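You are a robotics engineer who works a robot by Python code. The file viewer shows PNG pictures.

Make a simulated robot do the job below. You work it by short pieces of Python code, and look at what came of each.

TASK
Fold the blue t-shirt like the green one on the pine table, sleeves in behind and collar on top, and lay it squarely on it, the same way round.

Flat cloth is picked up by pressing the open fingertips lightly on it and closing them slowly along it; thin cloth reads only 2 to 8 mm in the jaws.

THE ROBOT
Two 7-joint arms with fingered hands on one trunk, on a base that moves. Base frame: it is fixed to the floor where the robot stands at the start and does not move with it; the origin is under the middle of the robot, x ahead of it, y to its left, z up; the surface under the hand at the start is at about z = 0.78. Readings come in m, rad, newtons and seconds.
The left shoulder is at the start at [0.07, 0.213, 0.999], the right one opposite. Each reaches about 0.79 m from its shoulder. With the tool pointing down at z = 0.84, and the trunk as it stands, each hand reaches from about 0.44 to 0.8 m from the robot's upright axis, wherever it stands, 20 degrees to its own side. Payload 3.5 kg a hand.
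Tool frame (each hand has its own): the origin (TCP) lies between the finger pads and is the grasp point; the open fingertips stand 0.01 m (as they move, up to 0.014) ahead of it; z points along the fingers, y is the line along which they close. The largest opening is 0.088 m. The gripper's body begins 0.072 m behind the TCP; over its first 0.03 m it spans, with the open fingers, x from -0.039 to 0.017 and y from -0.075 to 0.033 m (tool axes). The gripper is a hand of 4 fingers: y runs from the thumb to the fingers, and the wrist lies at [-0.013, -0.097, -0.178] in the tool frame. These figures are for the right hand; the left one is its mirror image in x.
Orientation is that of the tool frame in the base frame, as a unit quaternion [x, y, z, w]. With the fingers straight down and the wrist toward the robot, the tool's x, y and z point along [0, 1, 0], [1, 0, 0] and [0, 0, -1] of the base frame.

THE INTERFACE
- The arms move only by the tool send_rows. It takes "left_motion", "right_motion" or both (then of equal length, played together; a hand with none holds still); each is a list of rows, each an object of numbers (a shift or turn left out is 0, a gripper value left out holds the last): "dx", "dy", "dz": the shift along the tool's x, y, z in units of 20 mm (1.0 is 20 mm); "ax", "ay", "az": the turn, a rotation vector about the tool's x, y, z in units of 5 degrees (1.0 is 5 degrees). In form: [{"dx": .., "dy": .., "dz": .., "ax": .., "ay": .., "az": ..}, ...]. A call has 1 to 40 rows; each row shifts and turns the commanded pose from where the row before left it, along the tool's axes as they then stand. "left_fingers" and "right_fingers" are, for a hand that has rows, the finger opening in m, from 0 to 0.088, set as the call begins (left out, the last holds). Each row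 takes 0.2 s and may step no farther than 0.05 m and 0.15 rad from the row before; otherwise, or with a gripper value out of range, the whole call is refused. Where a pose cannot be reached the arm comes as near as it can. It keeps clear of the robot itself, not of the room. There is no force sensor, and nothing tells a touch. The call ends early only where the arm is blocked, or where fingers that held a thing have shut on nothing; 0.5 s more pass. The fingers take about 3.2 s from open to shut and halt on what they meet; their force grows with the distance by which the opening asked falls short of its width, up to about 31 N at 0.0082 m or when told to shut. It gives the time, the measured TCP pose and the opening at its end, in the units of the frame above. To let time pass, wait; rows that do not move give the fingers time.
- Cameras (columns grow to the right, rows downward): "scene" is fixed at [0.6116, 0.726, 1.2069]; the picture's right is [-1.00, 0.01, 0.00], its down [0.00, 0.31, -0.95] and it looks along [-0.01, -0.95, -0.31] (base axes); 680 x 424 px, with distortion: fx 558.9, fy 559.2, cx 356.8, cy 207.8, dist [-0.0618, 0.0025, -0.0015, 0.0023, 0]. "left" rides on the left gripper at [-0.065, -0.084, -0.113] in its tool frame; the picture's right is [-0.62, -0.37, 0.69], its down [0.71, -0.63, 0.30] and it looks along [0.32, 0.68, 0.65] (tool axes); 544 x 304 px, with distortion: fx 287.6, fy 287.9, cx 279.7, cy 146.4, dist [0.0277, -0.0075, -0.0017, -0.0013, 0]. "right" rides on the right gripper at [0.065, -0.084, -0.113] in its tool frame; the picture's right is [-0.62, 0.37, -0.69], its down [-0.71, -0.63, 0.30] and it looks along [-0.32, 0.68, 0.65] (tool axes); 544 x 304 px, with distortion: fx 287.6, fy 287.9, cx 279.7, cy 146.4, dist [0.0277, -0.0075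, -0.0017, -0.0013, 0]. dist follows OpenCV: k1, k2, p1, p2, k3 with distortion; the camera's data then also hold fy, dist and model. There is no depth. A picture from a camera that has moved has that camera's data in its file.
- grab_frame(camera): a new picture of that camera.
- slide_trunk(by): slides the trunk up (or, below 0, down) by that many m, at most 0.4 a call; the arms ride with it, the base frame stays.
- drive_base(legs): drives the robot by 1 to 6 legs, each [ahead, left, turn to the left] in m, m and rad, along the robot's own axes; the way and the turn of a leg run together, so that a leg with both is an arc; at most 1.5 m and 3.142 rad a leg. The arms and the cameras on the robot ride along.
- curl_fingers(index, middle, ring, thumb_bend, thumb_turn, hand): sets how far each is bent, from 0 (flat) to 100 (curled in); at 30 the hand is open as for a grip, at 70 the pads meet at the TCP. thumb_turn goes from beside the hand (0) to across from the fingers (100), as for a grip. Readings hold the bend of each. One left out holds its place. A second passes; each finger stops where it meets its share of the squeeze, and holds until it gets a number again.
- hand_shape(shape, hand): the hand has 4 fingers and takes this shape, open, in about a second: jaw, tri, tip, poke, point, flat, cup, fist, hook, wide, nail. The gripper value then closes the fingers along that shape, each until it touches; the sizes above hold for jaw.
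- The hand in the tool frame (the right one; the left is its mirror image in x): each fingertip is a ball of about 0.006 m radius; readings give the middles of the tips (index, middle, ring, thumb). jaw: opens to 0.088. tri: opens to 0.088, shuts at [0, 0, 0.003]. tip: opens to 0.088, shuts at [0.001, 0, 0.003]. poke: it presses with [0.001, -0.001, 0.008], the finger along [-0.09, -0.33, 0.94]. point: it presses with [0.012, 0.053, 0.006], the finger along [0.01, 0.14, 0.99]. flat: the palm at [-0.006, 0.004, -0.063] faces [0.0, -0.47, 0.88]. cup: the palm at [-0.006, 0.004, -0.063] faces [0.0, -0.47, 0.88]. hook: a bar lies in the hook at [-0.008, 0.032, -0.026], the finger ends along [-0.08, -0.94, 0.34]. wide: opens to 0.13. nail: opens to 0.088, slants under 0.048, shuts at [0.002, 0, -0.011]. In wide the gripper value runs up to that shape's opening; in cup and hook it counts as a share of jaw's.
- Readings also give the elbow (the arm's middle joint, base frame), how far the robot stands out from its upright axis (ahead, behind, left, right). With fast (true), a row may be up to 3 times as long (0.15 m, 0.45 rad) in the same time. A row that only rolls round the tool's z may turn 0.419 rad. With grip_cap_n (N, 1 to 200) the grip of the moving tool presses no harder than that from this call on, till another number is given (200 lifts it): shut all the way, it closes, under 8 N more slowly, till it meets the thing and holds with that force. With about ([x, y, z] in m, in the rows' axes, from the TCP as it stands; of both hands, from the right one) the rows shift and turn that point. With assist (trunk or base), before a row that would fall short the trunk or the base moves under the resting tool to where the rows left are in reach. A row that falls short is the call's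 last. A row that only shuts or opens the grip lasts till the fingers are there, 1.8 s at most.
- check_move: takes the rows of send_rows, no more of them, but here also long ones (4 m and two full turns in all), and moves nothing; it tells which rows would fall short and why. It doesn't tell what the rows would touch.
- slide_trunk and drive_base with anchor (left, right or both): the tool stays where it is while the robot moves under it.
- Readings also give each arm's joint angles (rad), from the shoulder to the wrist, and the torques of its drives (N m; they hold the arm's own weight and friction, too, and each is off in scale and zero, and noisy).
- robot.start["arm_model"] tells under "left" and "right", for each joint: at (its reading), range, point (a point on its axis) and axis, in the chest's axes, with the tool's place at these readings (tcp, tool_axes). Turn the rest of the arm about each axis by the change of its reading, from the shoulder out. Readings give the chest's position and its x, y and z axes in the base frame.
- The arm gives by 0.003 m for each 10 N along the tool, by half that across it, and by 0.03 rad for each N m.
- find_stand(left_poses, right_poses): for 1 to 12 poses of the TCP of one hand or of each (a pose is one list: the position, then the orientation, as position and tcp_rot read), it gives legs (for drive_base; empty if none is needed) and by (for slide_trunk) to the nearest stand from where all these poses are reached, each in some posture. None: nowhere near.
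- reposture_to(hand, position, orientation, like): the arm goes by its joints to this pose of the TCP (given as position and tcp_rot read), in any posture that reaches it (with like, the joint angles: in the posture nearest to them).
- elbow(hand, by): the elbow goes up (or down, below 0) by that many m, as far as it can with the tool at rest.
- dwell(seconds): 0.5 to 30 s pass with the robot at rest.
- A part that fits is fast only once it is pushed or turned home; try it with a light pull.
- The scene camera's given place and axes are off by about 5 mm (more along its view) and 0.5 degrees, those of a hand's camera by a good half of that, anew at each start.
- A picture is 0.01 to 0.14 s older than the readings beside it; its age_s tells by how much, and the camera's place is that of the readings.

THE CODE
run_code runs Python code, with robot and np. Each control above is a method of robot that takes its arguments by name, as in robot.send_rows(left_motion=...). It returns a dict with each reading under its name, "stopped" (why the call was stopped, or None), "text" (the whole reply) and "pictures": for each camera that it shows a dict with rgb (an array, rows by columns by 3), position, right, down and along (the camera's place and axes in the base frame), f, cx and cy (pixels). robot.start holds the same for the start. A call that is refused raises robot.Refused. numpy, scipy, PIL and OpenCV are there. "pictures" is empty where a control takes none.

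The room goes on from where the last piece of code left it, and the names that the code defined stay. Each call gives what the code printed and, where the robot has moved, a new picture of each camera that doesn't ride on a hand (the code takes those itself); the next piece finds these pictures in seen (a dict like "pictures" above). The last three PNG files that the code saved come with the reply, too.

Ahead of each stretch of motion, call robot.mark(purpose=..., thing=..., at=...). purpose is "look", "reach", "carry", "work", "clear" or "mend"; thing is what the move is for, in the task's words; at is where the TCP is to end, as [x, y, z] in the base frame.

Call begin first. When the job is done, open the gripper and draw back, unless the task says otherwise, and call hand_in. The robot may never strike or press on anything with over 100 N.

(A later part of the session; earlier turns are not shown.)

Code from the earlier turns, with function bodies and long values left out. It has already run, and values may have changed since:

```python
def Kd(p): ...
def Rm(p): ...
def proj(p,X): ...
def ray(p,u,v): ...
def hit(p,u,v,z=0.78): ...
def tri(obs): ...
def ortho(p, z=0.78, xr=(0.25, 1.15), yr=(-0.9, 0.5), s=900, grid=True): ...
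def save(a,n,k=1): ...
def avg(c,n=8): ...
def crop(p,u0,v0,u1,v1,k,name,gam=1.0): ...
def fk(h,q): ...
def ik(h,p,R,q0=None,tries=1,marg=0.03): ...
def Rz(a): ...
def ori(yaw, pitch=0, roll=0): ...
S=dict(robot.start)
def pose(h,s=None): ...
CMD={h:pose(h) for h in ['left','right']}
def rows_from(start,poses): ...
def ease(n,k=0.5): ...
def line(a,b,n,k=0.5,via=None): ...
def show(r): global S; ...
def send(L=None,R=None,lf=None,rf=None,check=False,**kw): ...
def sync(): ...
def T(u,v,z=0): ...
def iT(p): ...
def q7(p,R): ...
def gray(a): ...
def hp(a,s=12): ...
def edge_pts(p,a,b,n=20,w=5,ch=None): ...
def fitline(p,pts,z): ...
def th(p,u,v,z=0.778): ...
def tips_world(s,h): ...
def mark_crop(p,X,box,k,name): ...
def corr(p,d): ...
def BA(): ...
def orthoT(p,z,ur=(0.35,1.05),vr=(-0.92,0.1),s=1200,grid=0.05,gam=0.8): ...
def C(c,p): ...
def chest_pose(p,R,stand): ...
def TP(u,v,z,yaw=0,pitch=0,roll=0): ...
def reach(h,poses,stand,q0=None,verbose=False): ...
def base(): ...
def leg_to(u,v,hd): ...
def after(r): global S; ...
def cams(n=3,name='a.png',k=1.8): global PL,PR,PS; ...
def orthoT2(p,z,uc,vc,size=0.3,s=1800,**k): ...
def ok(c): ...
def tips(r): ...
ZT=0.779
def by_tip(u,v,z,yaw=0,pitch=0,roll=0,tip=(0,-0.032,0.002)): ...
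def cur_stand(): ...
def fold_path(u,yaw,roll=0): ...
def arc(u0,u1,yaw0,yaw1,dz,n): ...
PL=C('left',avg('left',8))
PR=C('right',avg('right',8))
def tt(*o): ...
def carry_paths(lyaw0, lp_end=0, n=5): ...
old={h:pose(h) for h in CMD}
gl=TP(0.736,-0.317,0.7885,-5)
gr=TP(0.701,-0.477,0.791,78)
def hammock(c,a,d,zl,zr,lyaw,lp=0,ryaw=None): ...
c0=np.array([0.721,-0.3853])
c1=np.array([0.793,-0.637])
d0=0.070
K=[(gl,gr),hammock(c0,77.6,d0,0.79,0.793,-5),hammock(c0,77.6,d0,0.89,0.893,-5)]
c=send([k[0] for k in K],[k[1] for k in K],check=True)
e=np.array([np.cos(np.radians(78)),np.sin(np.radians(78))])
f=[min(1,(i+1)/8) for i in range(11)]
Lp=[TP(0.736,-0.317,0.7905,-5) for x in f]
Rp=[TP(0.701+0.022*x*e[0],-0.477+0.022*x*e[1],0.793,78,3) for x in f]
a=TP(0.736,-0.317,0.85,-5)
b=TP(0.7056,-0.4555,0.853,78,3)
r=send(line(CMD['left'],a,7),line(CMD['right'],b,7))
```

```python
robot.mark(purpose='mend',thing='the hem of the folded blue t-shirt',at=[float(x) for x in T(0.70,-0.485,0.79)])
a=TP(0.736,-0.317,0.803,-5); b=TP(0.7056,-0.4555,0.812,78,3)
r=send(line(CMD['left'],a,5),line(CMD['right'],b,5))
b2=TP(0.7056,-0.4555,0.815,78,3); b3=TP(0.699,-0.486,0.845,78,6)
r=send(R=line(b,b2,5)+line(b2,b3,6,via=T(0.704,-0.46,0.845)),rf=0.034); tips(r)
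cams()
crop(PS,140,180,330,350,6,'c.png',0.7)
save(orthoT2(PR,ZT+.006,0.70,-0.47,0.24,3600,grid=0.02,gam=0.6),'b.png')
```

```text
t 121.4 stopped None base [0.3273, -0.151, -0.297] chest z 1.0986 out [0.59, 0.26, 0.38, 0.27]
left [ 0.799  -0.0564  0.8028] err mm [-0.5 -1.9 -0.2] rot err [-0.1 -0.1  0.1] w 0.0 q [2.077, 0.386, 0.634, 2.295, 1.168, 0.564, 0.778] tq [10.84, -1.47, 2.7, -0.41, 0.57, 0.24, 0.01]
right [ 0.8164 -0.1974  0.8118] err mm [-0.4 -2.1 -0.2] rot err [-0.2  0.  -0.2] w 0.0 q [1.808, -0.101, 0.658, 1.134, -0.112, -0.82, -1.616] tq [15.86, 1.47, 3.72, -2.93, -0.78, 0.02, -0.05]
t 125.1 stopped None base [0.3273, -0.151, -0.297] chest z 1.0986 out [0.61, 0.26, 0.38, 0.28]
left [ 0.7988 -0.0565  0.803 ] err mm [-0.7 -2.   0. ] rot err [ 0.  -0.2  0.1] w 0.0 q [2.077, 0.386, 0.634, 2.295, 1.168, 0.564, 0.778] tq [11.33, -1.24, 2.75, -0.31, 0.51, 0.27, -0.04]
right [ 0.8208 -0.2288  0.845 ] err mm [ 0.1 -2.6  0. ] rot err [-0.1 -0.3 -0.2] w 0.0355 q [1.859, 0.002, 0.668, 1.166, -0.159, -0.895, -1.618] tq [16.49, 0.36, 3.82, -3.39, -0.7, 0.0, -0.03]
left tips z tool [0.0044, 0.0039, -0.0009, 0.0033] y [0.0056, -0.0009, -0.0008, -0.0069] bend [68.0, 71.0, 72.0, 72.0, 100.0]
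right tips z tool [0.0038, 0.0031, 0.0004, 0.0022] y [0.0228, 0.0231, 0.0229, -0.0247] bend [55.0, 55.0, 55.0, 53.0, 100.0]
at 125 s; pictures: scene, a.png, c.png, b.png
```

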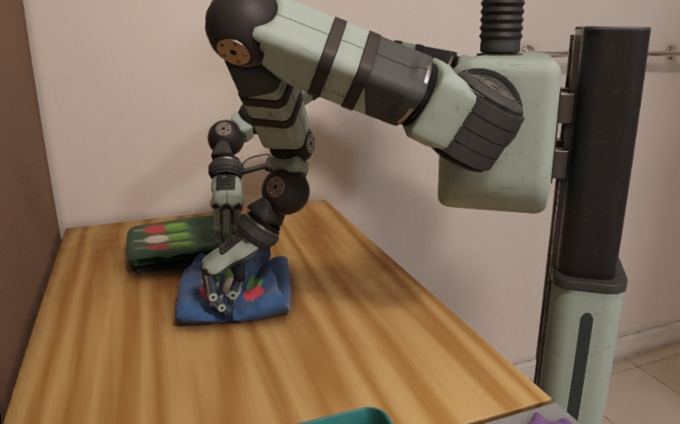

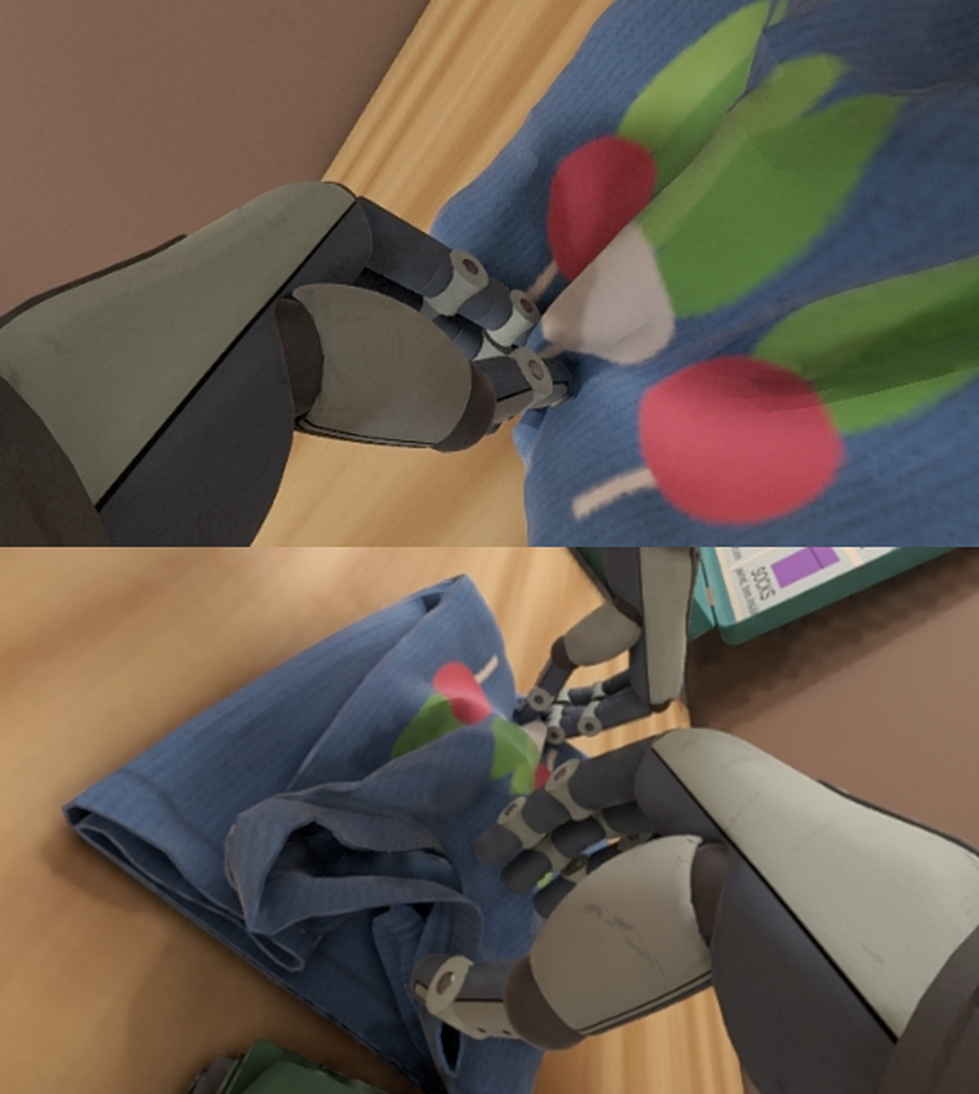

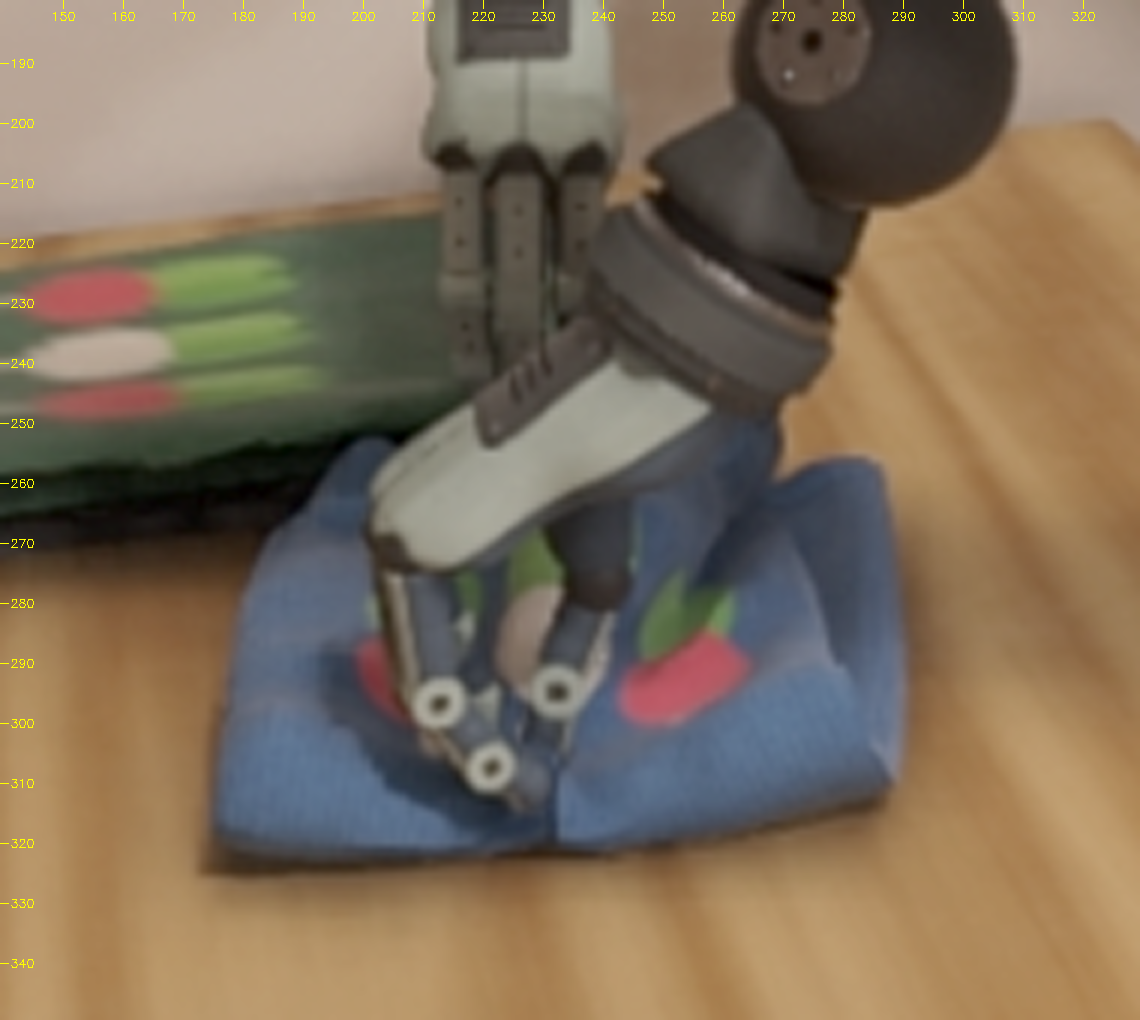

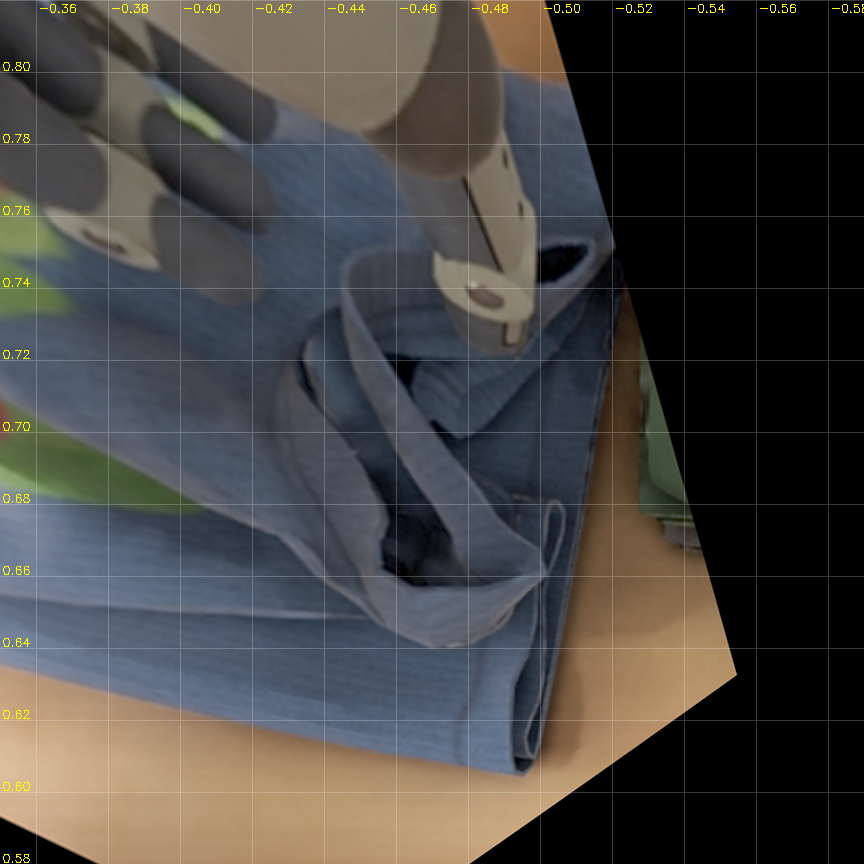

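```python
g=by_tip(0.694,-0.506,0.7865,78,7,tip=(0,-0.024,0.002))
r=send(R=line(CMD['right'],g,7,via=g[0]+T(0,-0.003,0.03))); tips(r)
print(np.array([iT(x) for x in tips_world(S,'right')]).round(4))
cams()
```

```text
t 126.7 stopped None base [0.3273, -0.151, -0.297] chest z 1.0987 out [0.6, 0.26, 0.38, 0.28]
left [ 0.7978 -0.0565  0.8037] err mm [-1.7 -2.   0.7] rot err [-0.  -0.3  0.1] w 0.0 q [2.077, 0.386, 0.634, 2.295, 1.168, 0.564, 0.778] tq [10.67, -1.26, 2.51, -0.76, 0.39, 0.3, -0.09]
right [ 0.8196 -0.2262  0.7955] err mm [-0.  -2.8  4.1] rot err [-0.1 -0.6 -0.1] w 0.0358 q [1.731, -0.028, 0.634, 1.082, -0.192, -0.867, -1.662] tq [12.17, -0.74, 2.15, -2.07, 0.03, 0.08, -0.14]
left tips z tool [0.0044, 0.0039, -0.0009, 0.0033] y [0.0056, -0.0009, -0.0008, -0.0069] bend [68.0, 71.0, 72.0, 72.0, 100.0]
right tips z tool [0.0038, 0.0031, 0.0004, 0.0022] y [0.0228, 0.0231, 0.0229, -0.0247] bend [55.0, 55.0, 55.0, 53.0, 100.0]
[[ 0.6976 -0.4619  0.7944]
 [ 0.7124 -0.4649  0.7953]
 [ 0.7251 -0.4681  0.7981]
 [ 0.6932 -0.5094  0.7904]]
at 128 s; pictures: scene, a.png
```

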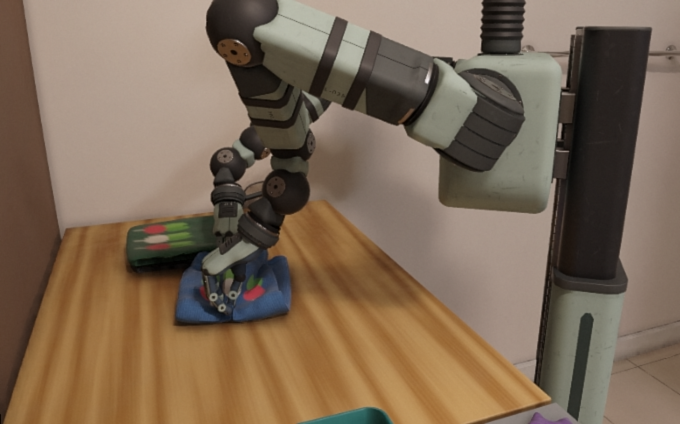

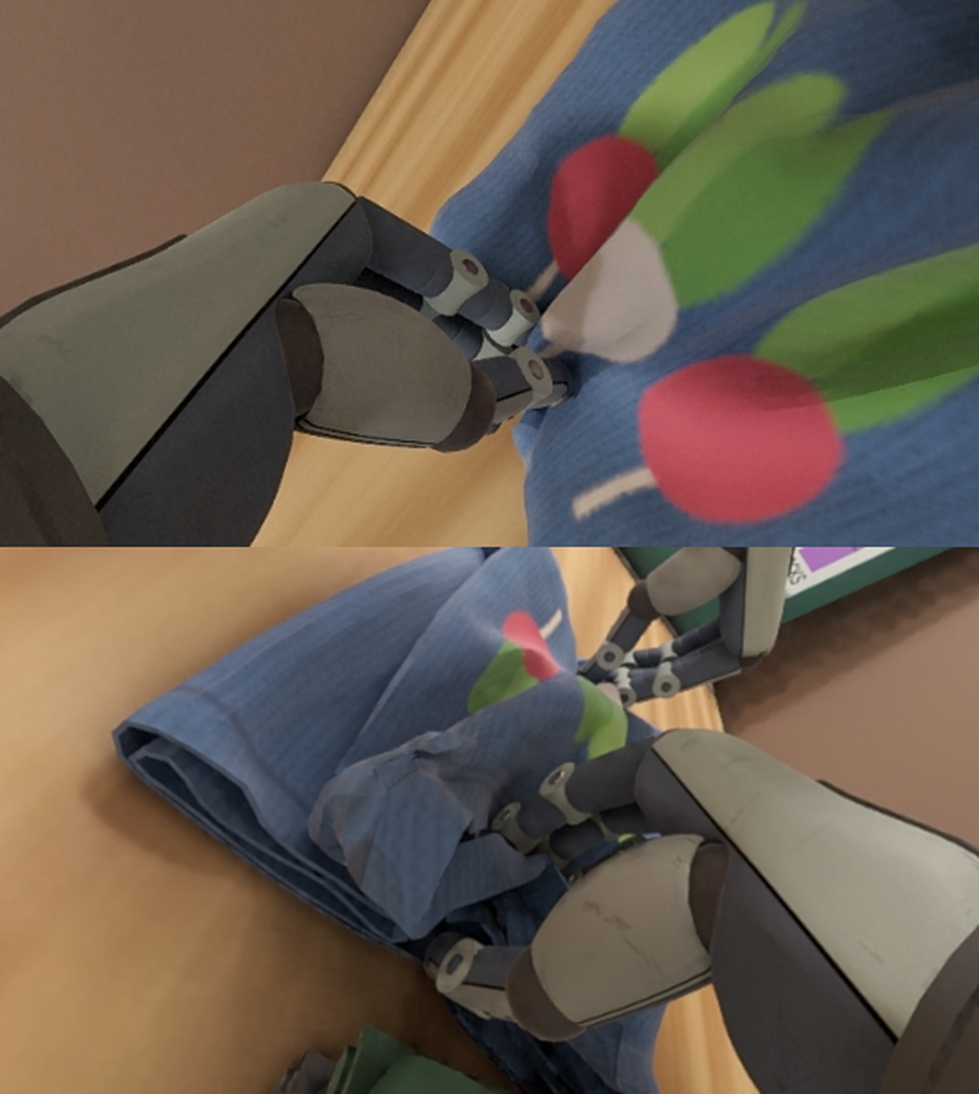

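```python
f=[min(1,(i+1)/6.5) for i in range(10)]
Rp=[by_tip(0.694+0.035*x*e[0],-0.506+0.035*x*e[1],0.7865,78,7+10*x,tip=(0,-0.024+0.015*x,0.002)) for x in f]
r=send(R=Rp,rf=0.0); tips(r)
cams(name='b.png')
pr=iT(CMD['right'][0]); print(pr)
a=TP(0.736,-0.317,0.85,-5); b=TP(pr[0],pr[1],0.853,78,10)
r=send(line(CMD['left'],a,7),line(CMD['right'],b,7)); tips(r)
cams()
crop(PS,140,180,330,350,6,'c.png',0.7)
```

```text
t 130.0 stopped None base [0.3273, -0.151, -0.297] chest z 1.0985 out [0.61, 0.26, 0.38, 0.28]
left [ 0.7982 -0.0567  0.8034] err mm [-1.3 -2.2  0.4] rot err [ 0.1 -0.2  0.1] w 0.0 q [2.077, 0.386, 0.634, 2.293, 1.168, 0.564, 0.777] tq [11.3, -0.99, 2.75, -0.68, 0.48, 0.25, -0.05]
right [ 0.8175 -0.2073  0.7933] err mm [ 0.4 -3.2  2.3] rot err [ 0.2 -0.4 -0. ] w 0.0042 q [1.609, 0.019, 0.73, 1.007, -0.276, -0.927, -1.663] tq [13.62, -0.33, 2.82, -1.72, -0.15, 0.25, -0.05]
left tips z tool [0.0044, 0.0039, -0.0009, 0.0033] y [0.0056, -0.0009, -0.0008, -0.0069] bend [68.0, 71.0, 72.0, 72.0, 100.0]
right tips z tool [0.0028, 0.003, 0.0013, -0.001] y [0.0081, 0.0097, 0.0047, 0.0028] bend [69.0, 66.0, 70.0, 70.0, 100.0]
[ 0.70294478 -0.46391813  0.79104395]
t 132.1 stopped None base [0.3273, -0.151, -0.297] chest z 1.0981 out [0.6, 0.26, 0.4, 0.28]
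left [ 0.7988 -0.0561  0.85  ] err mm [-0.7 -1.6  0. ] rot err [ 0.1 -0.2  0.1] w 0.0 q [2.227, 0.438, 0.696, 2.363, 1.215, 0.431, 0.749] tq [10.85, -1.29, 2.96, -1.37, 0.6, 0.26, -0.05]
right [ 0.8167 -0.2059  0.8525] err mm [-0.4 -1.8 -0.5] rot err [ 0.1  0.1 -0.1] w 0.0026 q [1.838, 0.005, 0.71, 1.169, -0.204, -0.888, -1.574] tq [15.71, 0.67, 4.27, -3.32, -0.88, -0.11, 0.0]
left tips z tool [0.0044, 0.0039, -0.0009, 0.0033] y [0.0056, -0.0009, -0.0008, -0.0069] bend [68.0, 71.0, 72.0, 72.0, 100.0]
right tips z tool [0.0025, 0.0038, 0.0005, -0.0021] y [0.0081, 0.0101, 0.0035, 0.0019] bend [68.0, 66.0, 71.0, 71.0, 100.0]
at 133 s; pictures: scene, b.png, a.png, c.png
```

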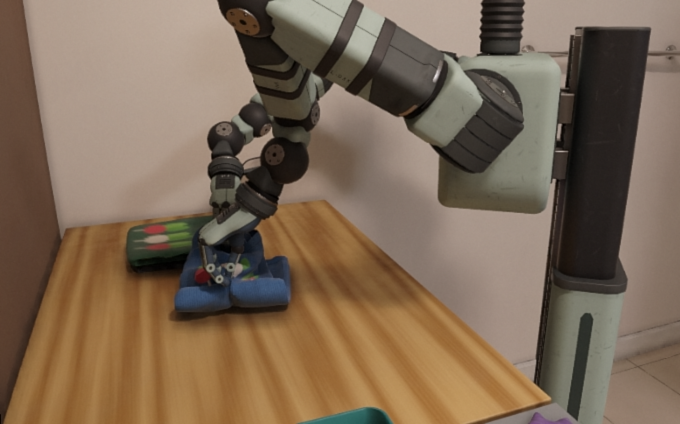

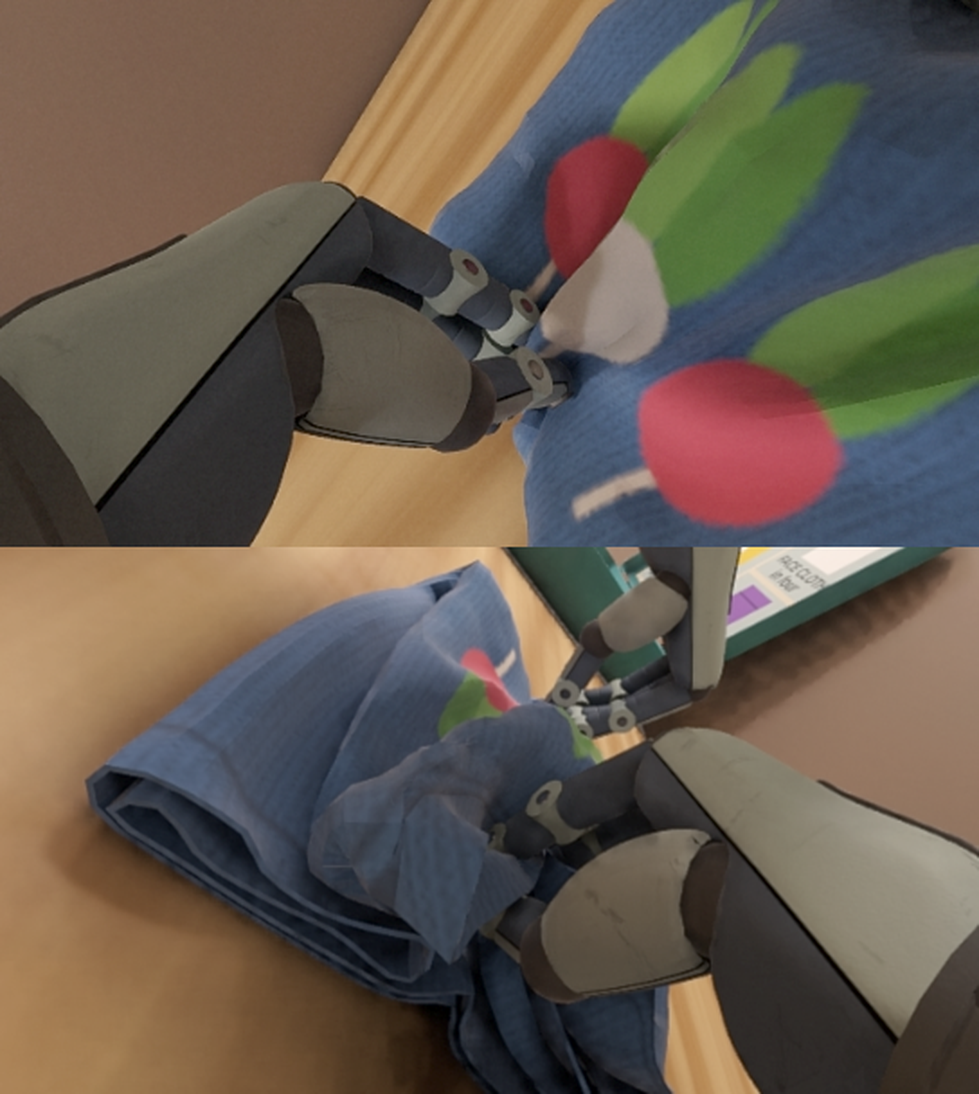

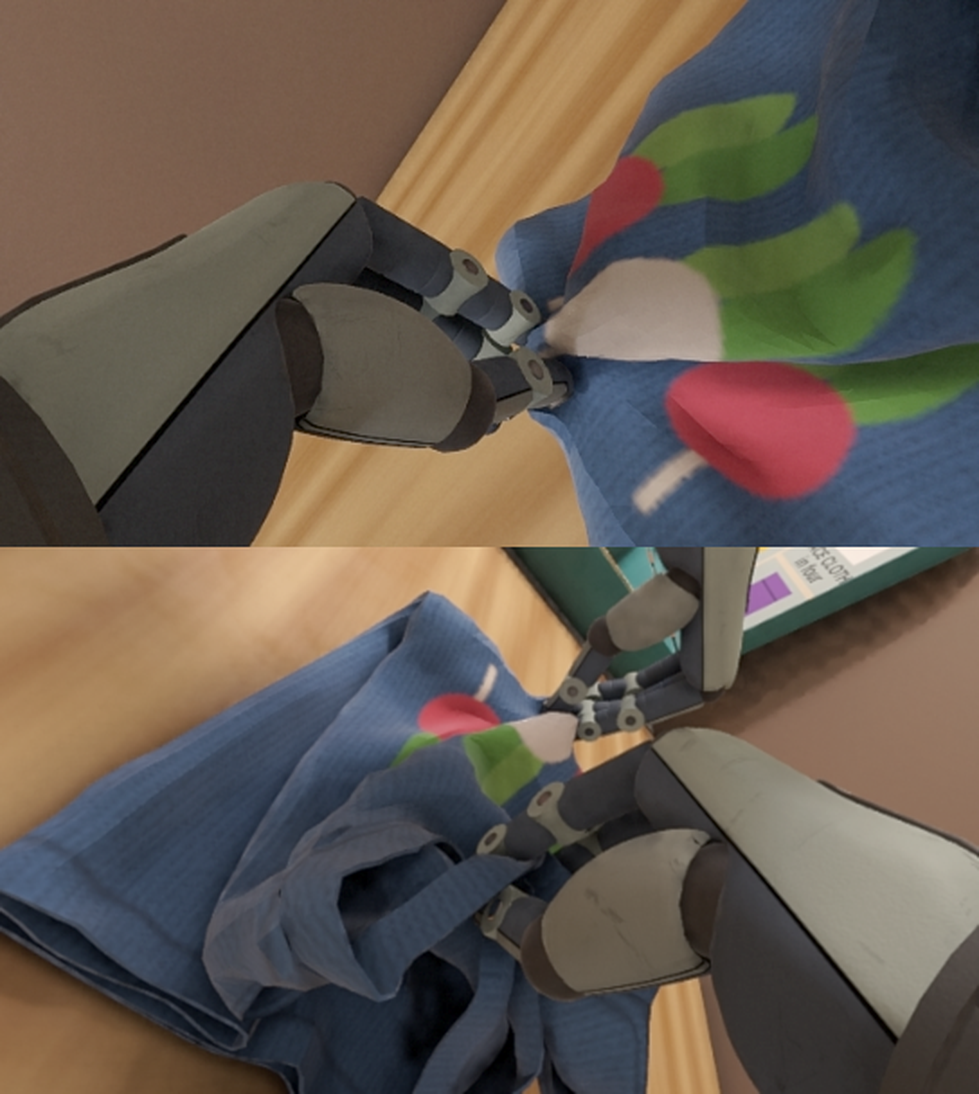

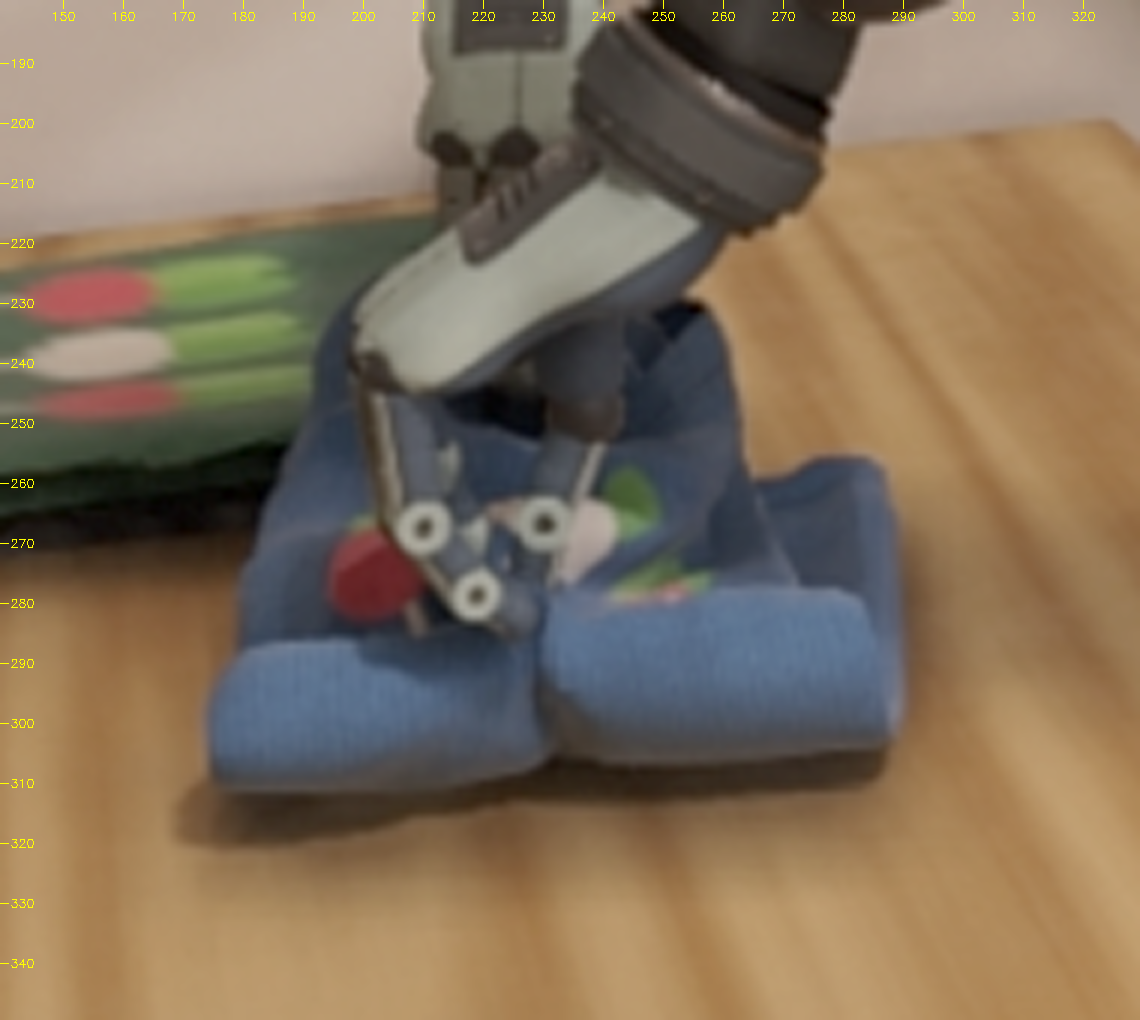

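```python
robot.mark(purpose='clear',thing='the collar of the blue t-shirt',at=[float(x) for x in T(0.50,-0.66,0.90)])
b=TP(0.694,-0.492,0.828,78,5); a=TP(0.736,-0.317,0.835,-5)
v1=TP(0.50,-0.655,0.90,20,15)
Rp2=line(b,TP(0.692,-0.496,0.835,78,5),5)+line(TP(0.692,-0.496,0.835,78,5),v1,14,via=T(0.67,-0.52,0.94))
c=send(R=line(CMD['right'],b,5)+Rp2,check=True); print(c['text'].split('\n')[0])
if ok(c):
    r=send(line(CMD['left'],a,5),line(CMD['right'],b,5))
    r=send(R=Rp2,rf=0.04); print(iT(r['right_elbow']),iT(r['left_elbow']))
    cams()
    crop(PS,140,180,330,350,6,'c.png',0.7)
```

```text
every row is in reach
t 134.2 stopped None base [0.3273, -0.151, -0.297] chest z 1.0973 out [0.6, 0.26, 0.39, 0.28]
left [ 0.7992 -0.0565  0.8343] err mm [-0.3 -2.  -0.7] rot err [ 0.1 -0.2  0.1] w 0.0 q [2.178, 0.422, 0.677, 2.344, 1.203, 0.475, 0.759] tq [11.0, -1.77, 2.63, -0.7, 0.74, 0.23, -0.04]
right [ 0.8177 -0.2355  0.8282] err mm [-0.3 -2.   0.2] rot err [-0.2  0.  -0.1] w 0.0026 q [1.836, 0.007, 0.668, 1.171, -0.115, -0.883, -1.667] tq [15.56, 1.1, 3.34, -3.4, -0.5, -0.07, -0.01]
t 139.3 stopped None base [0.3273, -0.151, -0.297] chest z 1.0982 out [0.49, 0.26, 0.39, 0.55]
left [ 0.7988 -0.0573  0.8347] err mm [-0.7 -2.8 -0.3] rot err [ 0.2 -0.1  0.2] w 0.0 q [2.175, 0.424, 0.677, 2.339, 1.201, 0.476, 0.756] tq [10.92, -1.38, 2.89, -0.89, 0.59, 0.26, -0.06]
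right [ 0.6894 -0.4537  0.9007] err mm [ 0.2 -2.   0.7] rot err [-0.  -0.   0.1] w 0.0406 q [2.52, 1.079, 0.3, 2.211, 0.124, -0.136, -1.55] tq [8.05, -6.29, 5.29, -0.99, -1.07, 0.04, 0.0]
[ 0.11879172 -0.73414054  1.2021    ] [ 0.69398447 -0.18099085  1.237     ]
at 139 s; pictures: scene, a.png, c.png
```

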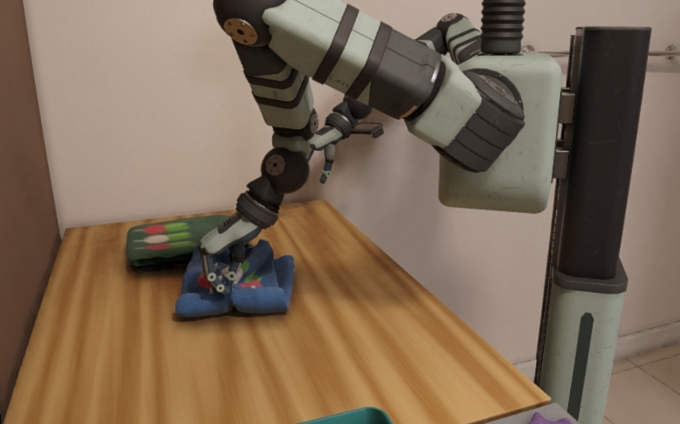

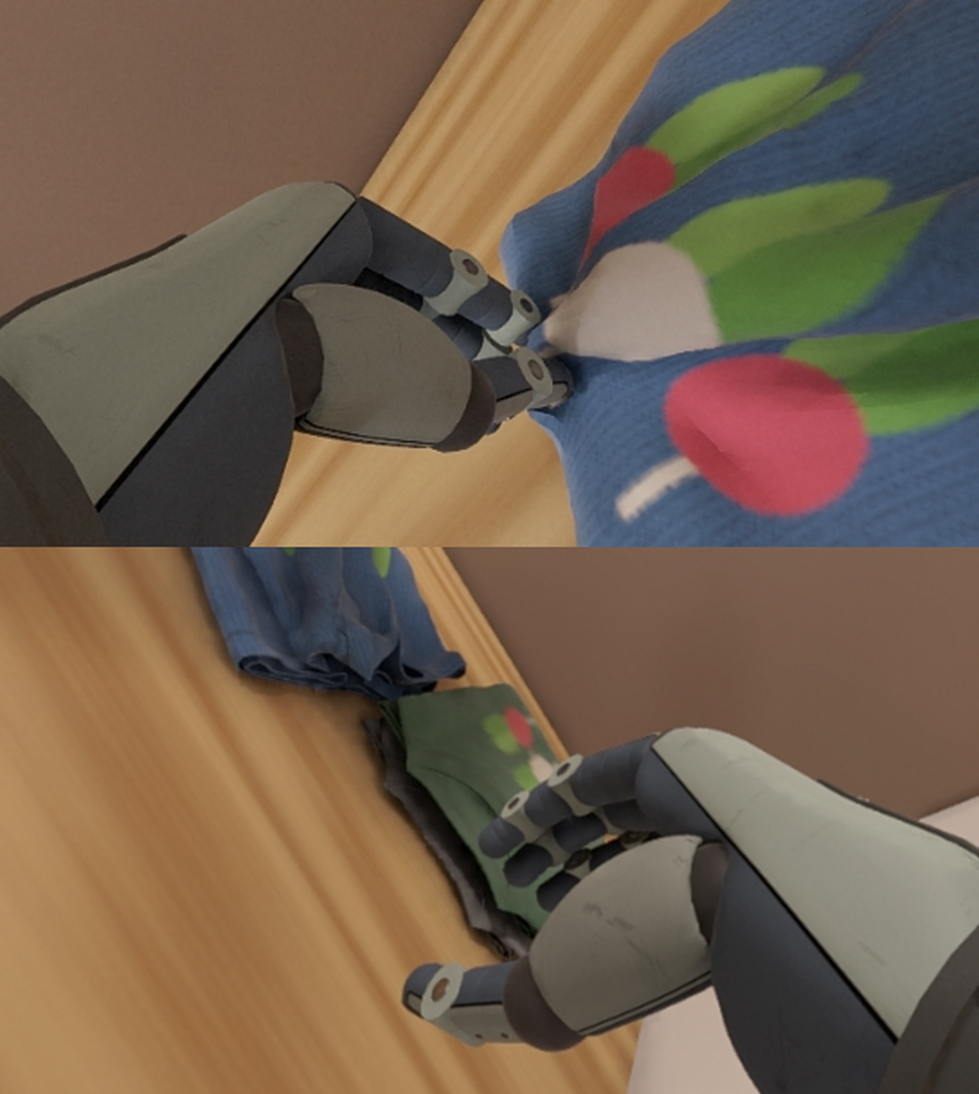

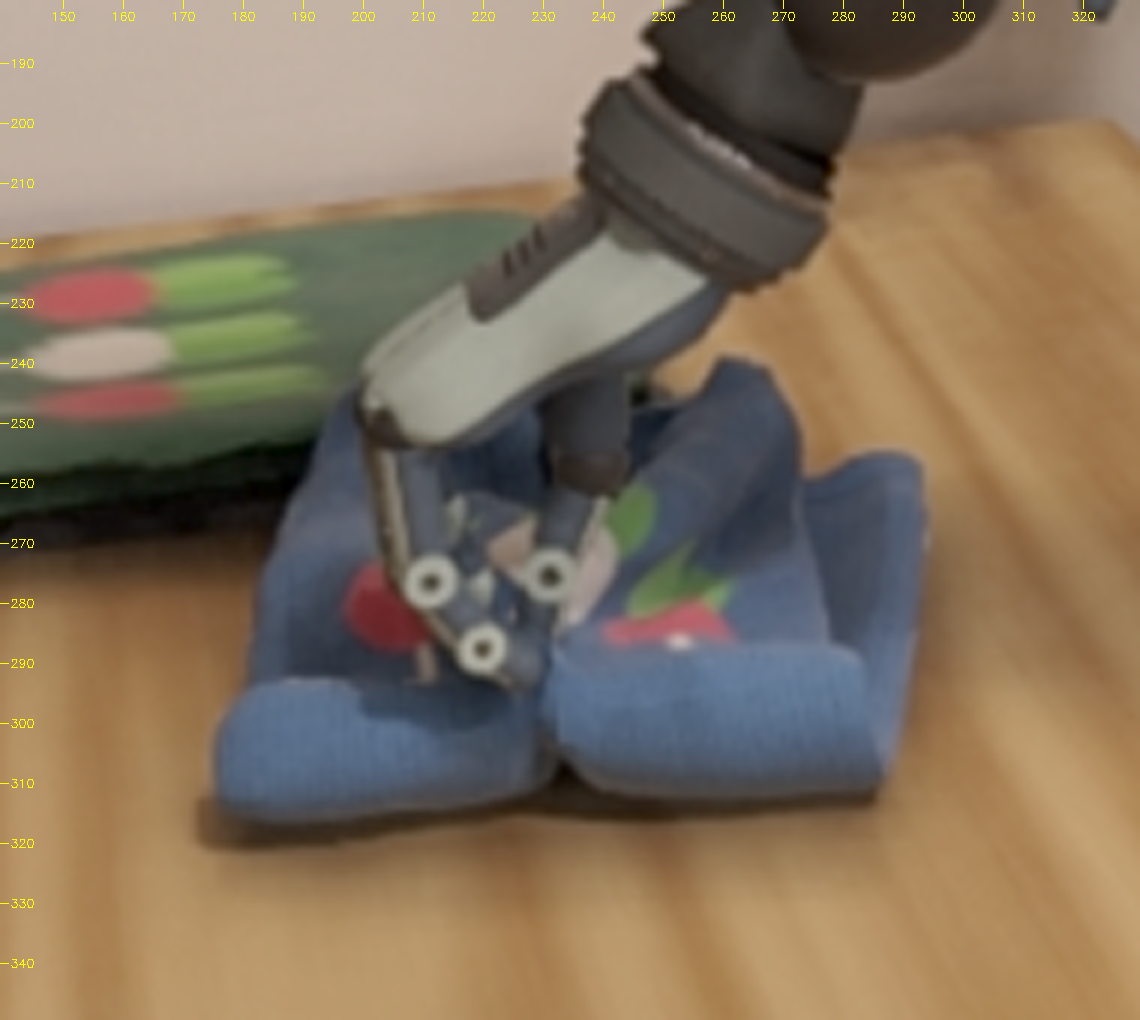

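```python
o=iT(PS['position']); d=iT(ray(PS,528,53)); print('rail end',o+d*(-0.85-o[1])/d[1])
crop(PR,90,0,290,110,5,'b.png',0.6)
from scipy.interpolate import CubicSpline
def spline(keys,n,k=0.5):
    keys=np.array(keys,float); d=np.r_[0,np.cumsum(np.linalg.norm(np.diff(keys[:,:3],axis=0),axis=1)+0.001*np.abs(np.diff(keys[:,3]))+1e-6)]
    cs=CubicSpline(d/d[-1],keys,bc_type='natural'); return [TP(*cs(t)) for t in np.clip(ease(n,k),0,1)]
k0=(0.736,-0.317,0.835,-5,0,0); k1=(0.724,-0.365,0.94,-8,0,15); k2=(0.708,-0.43,1.01,-12,0,28)
k3=(0.69,-0.50,1.10,-25,0,35); k4=(0.66,-0.637,1.11,-83,0,35); k5=(0.78,-0.637,1.01,-83,0,30); k6=(0.863,-0.637,0.84,-83,5,10)
path=spline([k0,k1,k2],8)+spline([k2,k3,k4],12)+spline([k4,k5,k6],12)
c=send(path,check=True); print(c['text'].split('\n')[:2])
```

```text
rail end [-0.17925486 -0.85        1.14753185]
["left hand would fall short: row 11, 12, 13, 14, 15, 16, 17 (row 11: the arm would meet the robot's body; short by 0.016 m and 0.035 rad; another posture of the arm reaches the last pose; with assist the robot looks for a place from which the rows are in reach)", 'left fingertips at the last pose, as now bent (base frame): [[1.023, -0.324, 0.836], [1.033, -0.311, 0.838], [1.045, -0.305, 0.844], [1.021, -0.311, 0.837]]']
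at 139 s; pictures: scene, b.png
```

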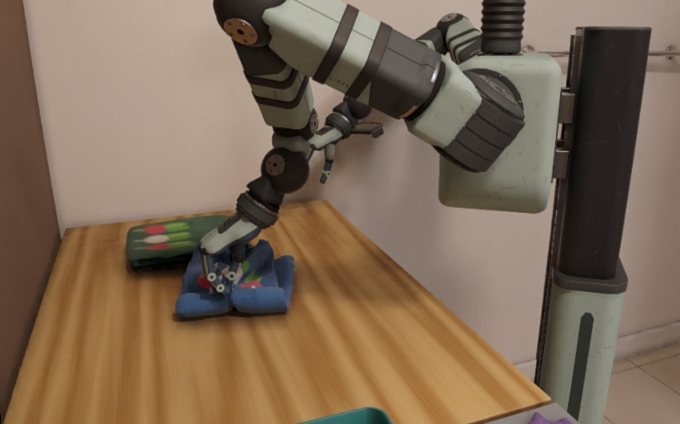

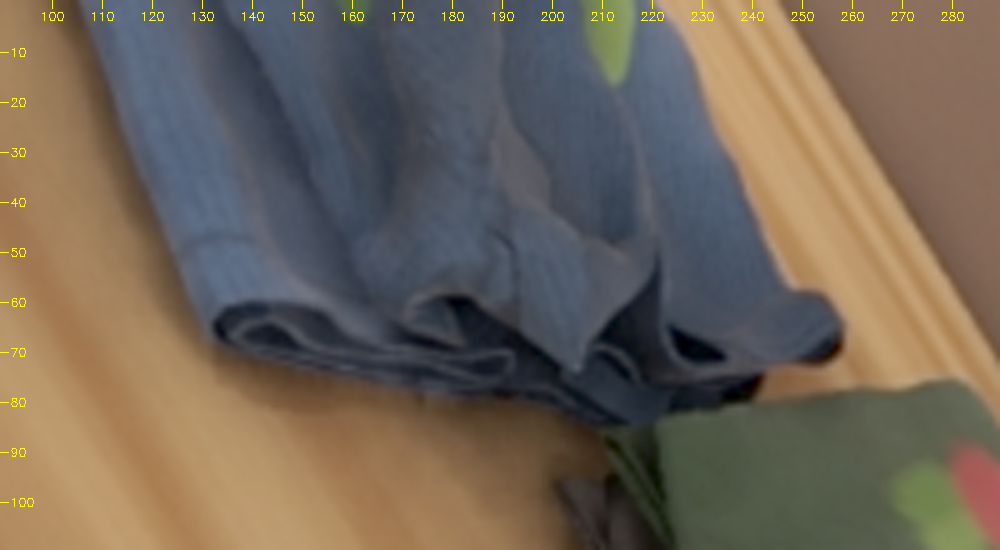

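```python
for nm,k3,k4 in [('a',(0.73,-0.50,1.10,-40,0,30),(0.68,-0.637,1.11,-83,0,30)),('b',(0.76,-0.50,1.10,-40,0,25),(0.67,-0.637,1.11,-83,0,30)),('c',(0.73,-0.48,1.09,-45,10,20),(0.67,-0.637,1.11,-83,10,30))]:
    path=spline([k0,k1,k2],8)+spline([k2,k3,k4],12)+spline([k4,k5,k6],12)
    c=send(path,check=True); print(nm,c['text'].split('\n')[0][:200])
```

```text
a every row is in reach
b every row is in reach
c every row is in reach
at 139 s; pictures: scene
```

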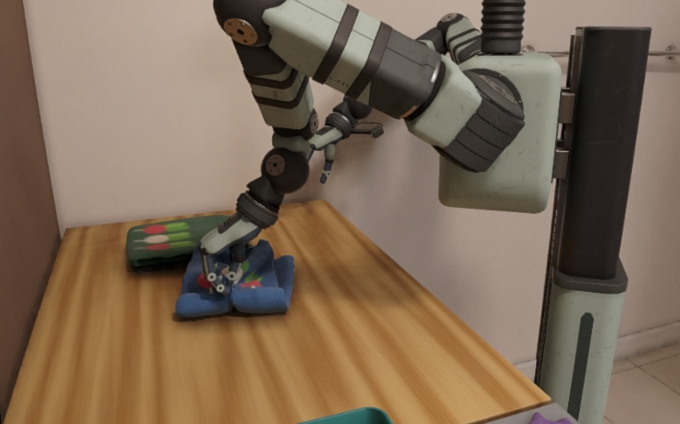

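```python
robot.mark(purpose='carry',thing='the folded blue t-shirt',at=[float(x) for x in T(0.863,-0.637,0.835)])
k2=(0.712,-0.435,1.02,-14,0,28)
r=send(spline([k0,k1,k2],13))
cams()
crop(PS,130,90,350,330,4,'c.png',0.7)
crop(PR,90,0,290,110,5,'b.png',0.6)
```

```text
t 142.3 stopped None base [0.3273, -0.151, -0.297] chest z 1.0982 out [0.52, 0.26, 0.27, 0.55]
left [ 0.8149 -0.1785  1.02  ] err mm [-1.2 -4.7  0. ] rot err [ 0.1 -0.2 -0.1] w 0.0 q [2.594, -0.215, 0.757, 1.726, 1.267, -0.478, 0.119] tq [10.2, 5.07, 0.49, -3.69, 0.72, 0.43, -0.03]
right [ 0.6889 -0.4541  0.9006] err mm [-0.3 -2.4  0.6] rot err [-0.  -0.   0.1] w 0.0406 q [2.52, 1.077, 0.302, 2.213, 0.124, -0.134, -1.548] tq [7.93, -6.58, 5.55, -0.92, -1.11, 0.03, 0.04]
at 143 s; pictures: scene, a.png, c.png, b.png
```

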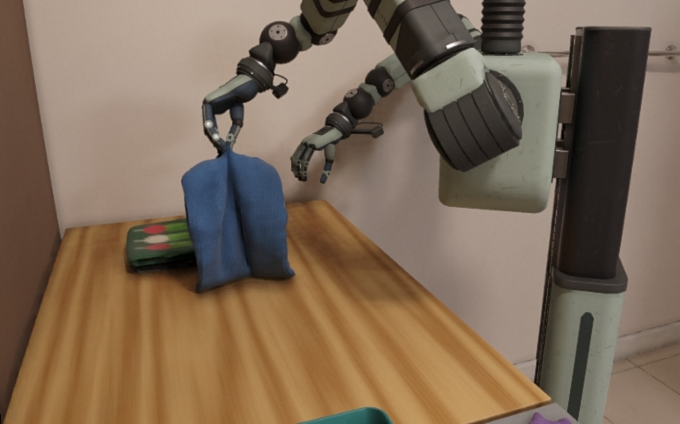

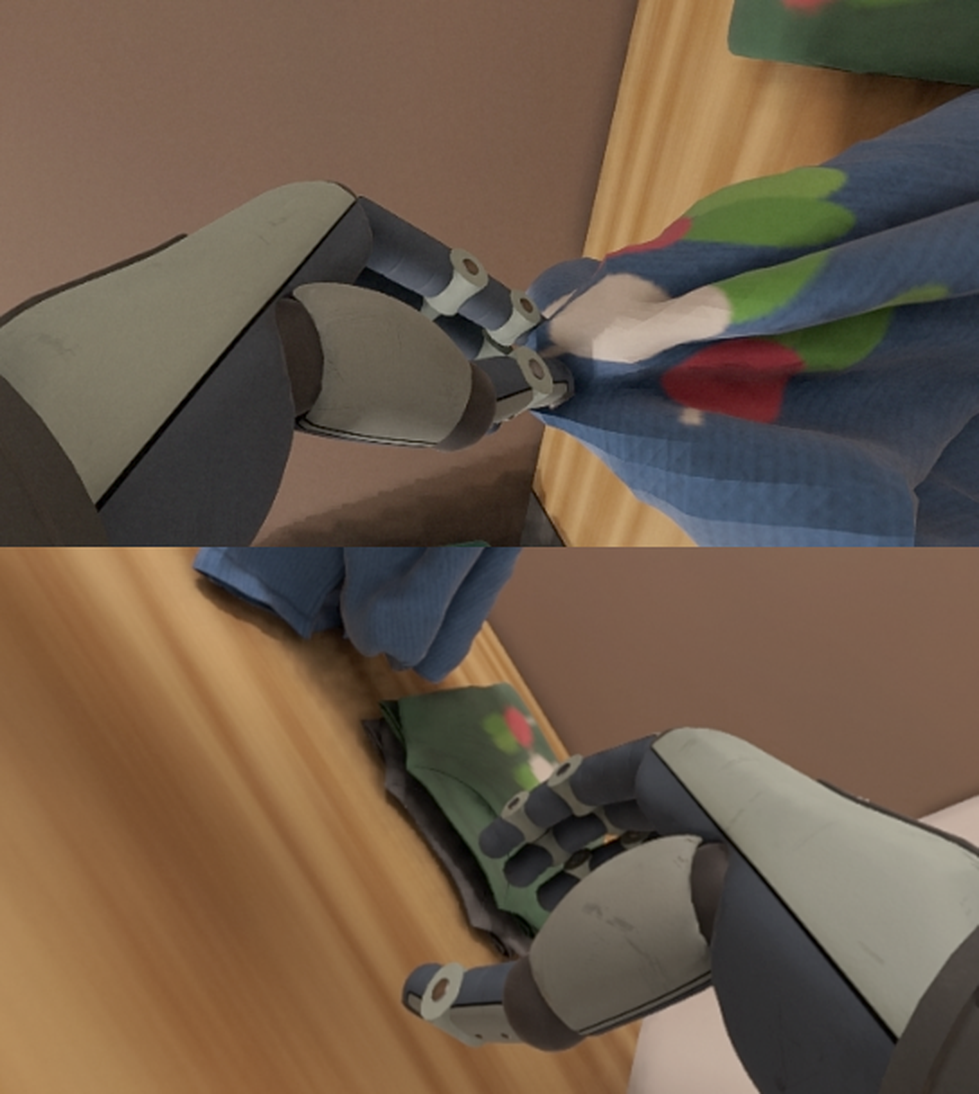

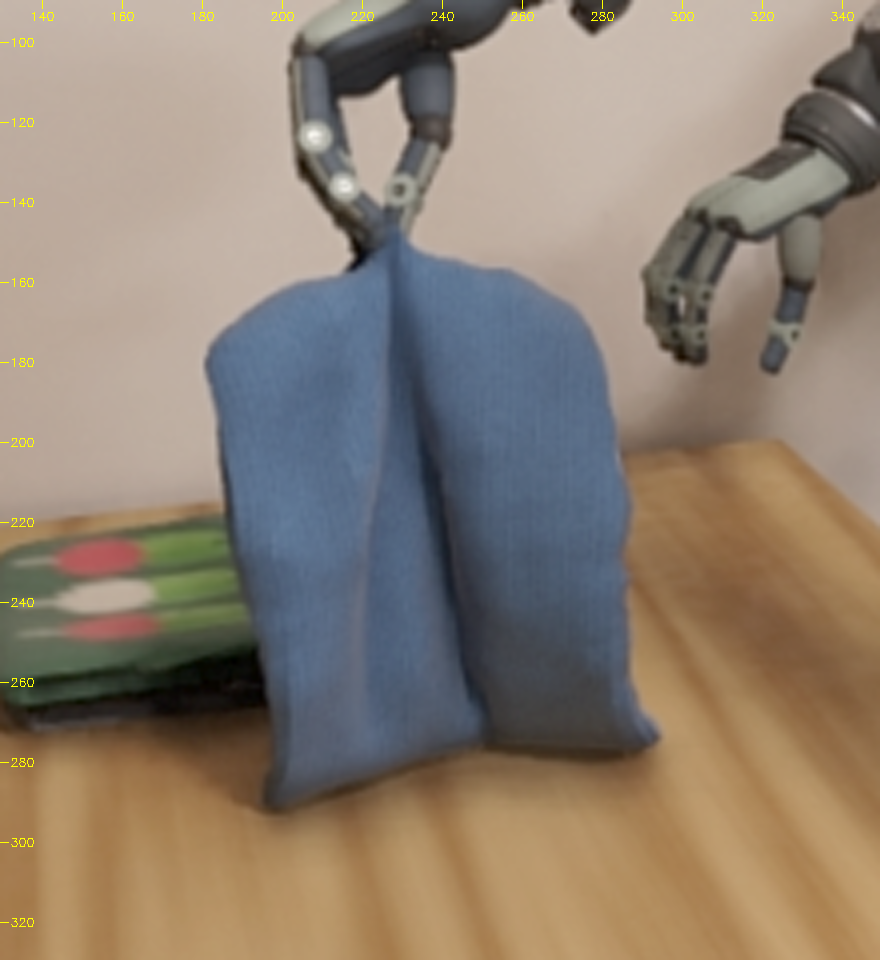

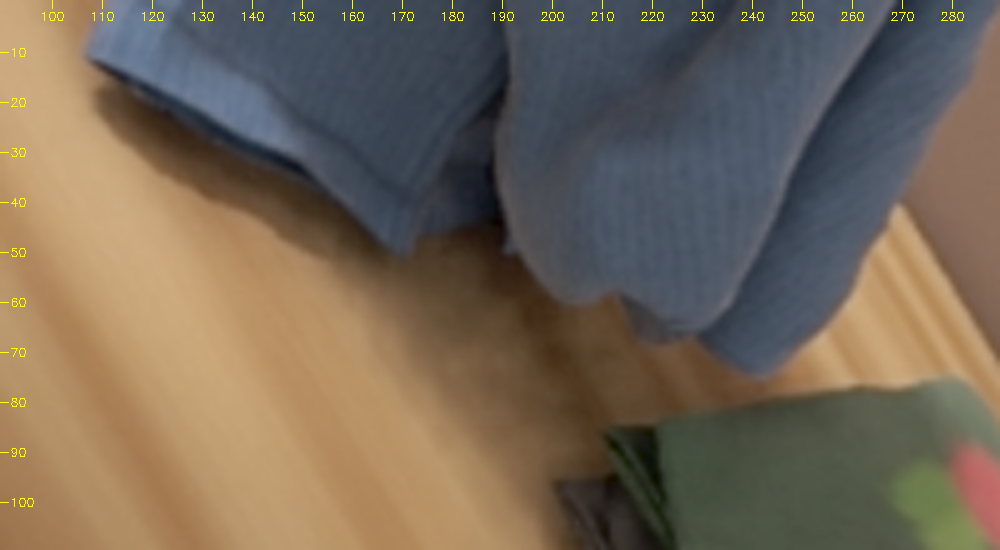

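```python
k3=(0.725,-0.50,1.085,-40,0,30); k4=(0.675,-0.637,1.09,-83,0,30)
Lp=spline([k2,k3,k4],18,k=0.8); v2=TP(0.485,-0.66,0.90,5,25)
Rp=line(CMD['right'],v2,18)
c=send(Lp,Rp,check=True); print(c['text'].split('\n')[0][:200])
if ok(c):
    r=send(Lp,Rp)
    cams()
    crop(PS,130,60,350,300,4,'c.png',0.7)
    save(orthoT2(PL,0.83,0.72,-0.64,0.4,2000),'b.png')
```

```text
every row is in reach
t 147.9 stopped None base [0.3273, -0.151, -0.297] chest z 1.0982 out [0.6, 0.26, 0.27, 0.58]
left [ 0.848  -0.3785  1.0896] err mm [-0.3 -1.9 -0.4] rot err [-0.1 -0.2  0.1] w 0.0 q [2.604, -0.197, 0.806, 1.424, 0.621, -0.312, -0.768] tq [11.7, 5.73, 1.08, -5.05, -0.13, 0.52, -0.09]
right [ 0.6763 -0.4636  0.901 ] err mm [-0.4 -2.2  1. ] rot err [ 0.2 -0.1  0.1] w 0.0406 q [2.688, 1.407, 0.122, 2.384, 0.131, 0.161, -1.642] tq [6.11, -8.03, 5.7, 0.49, -1.2, -0.04, -0.02]
at 149 s; pictures: scene, a.png, c.png, b.png
```

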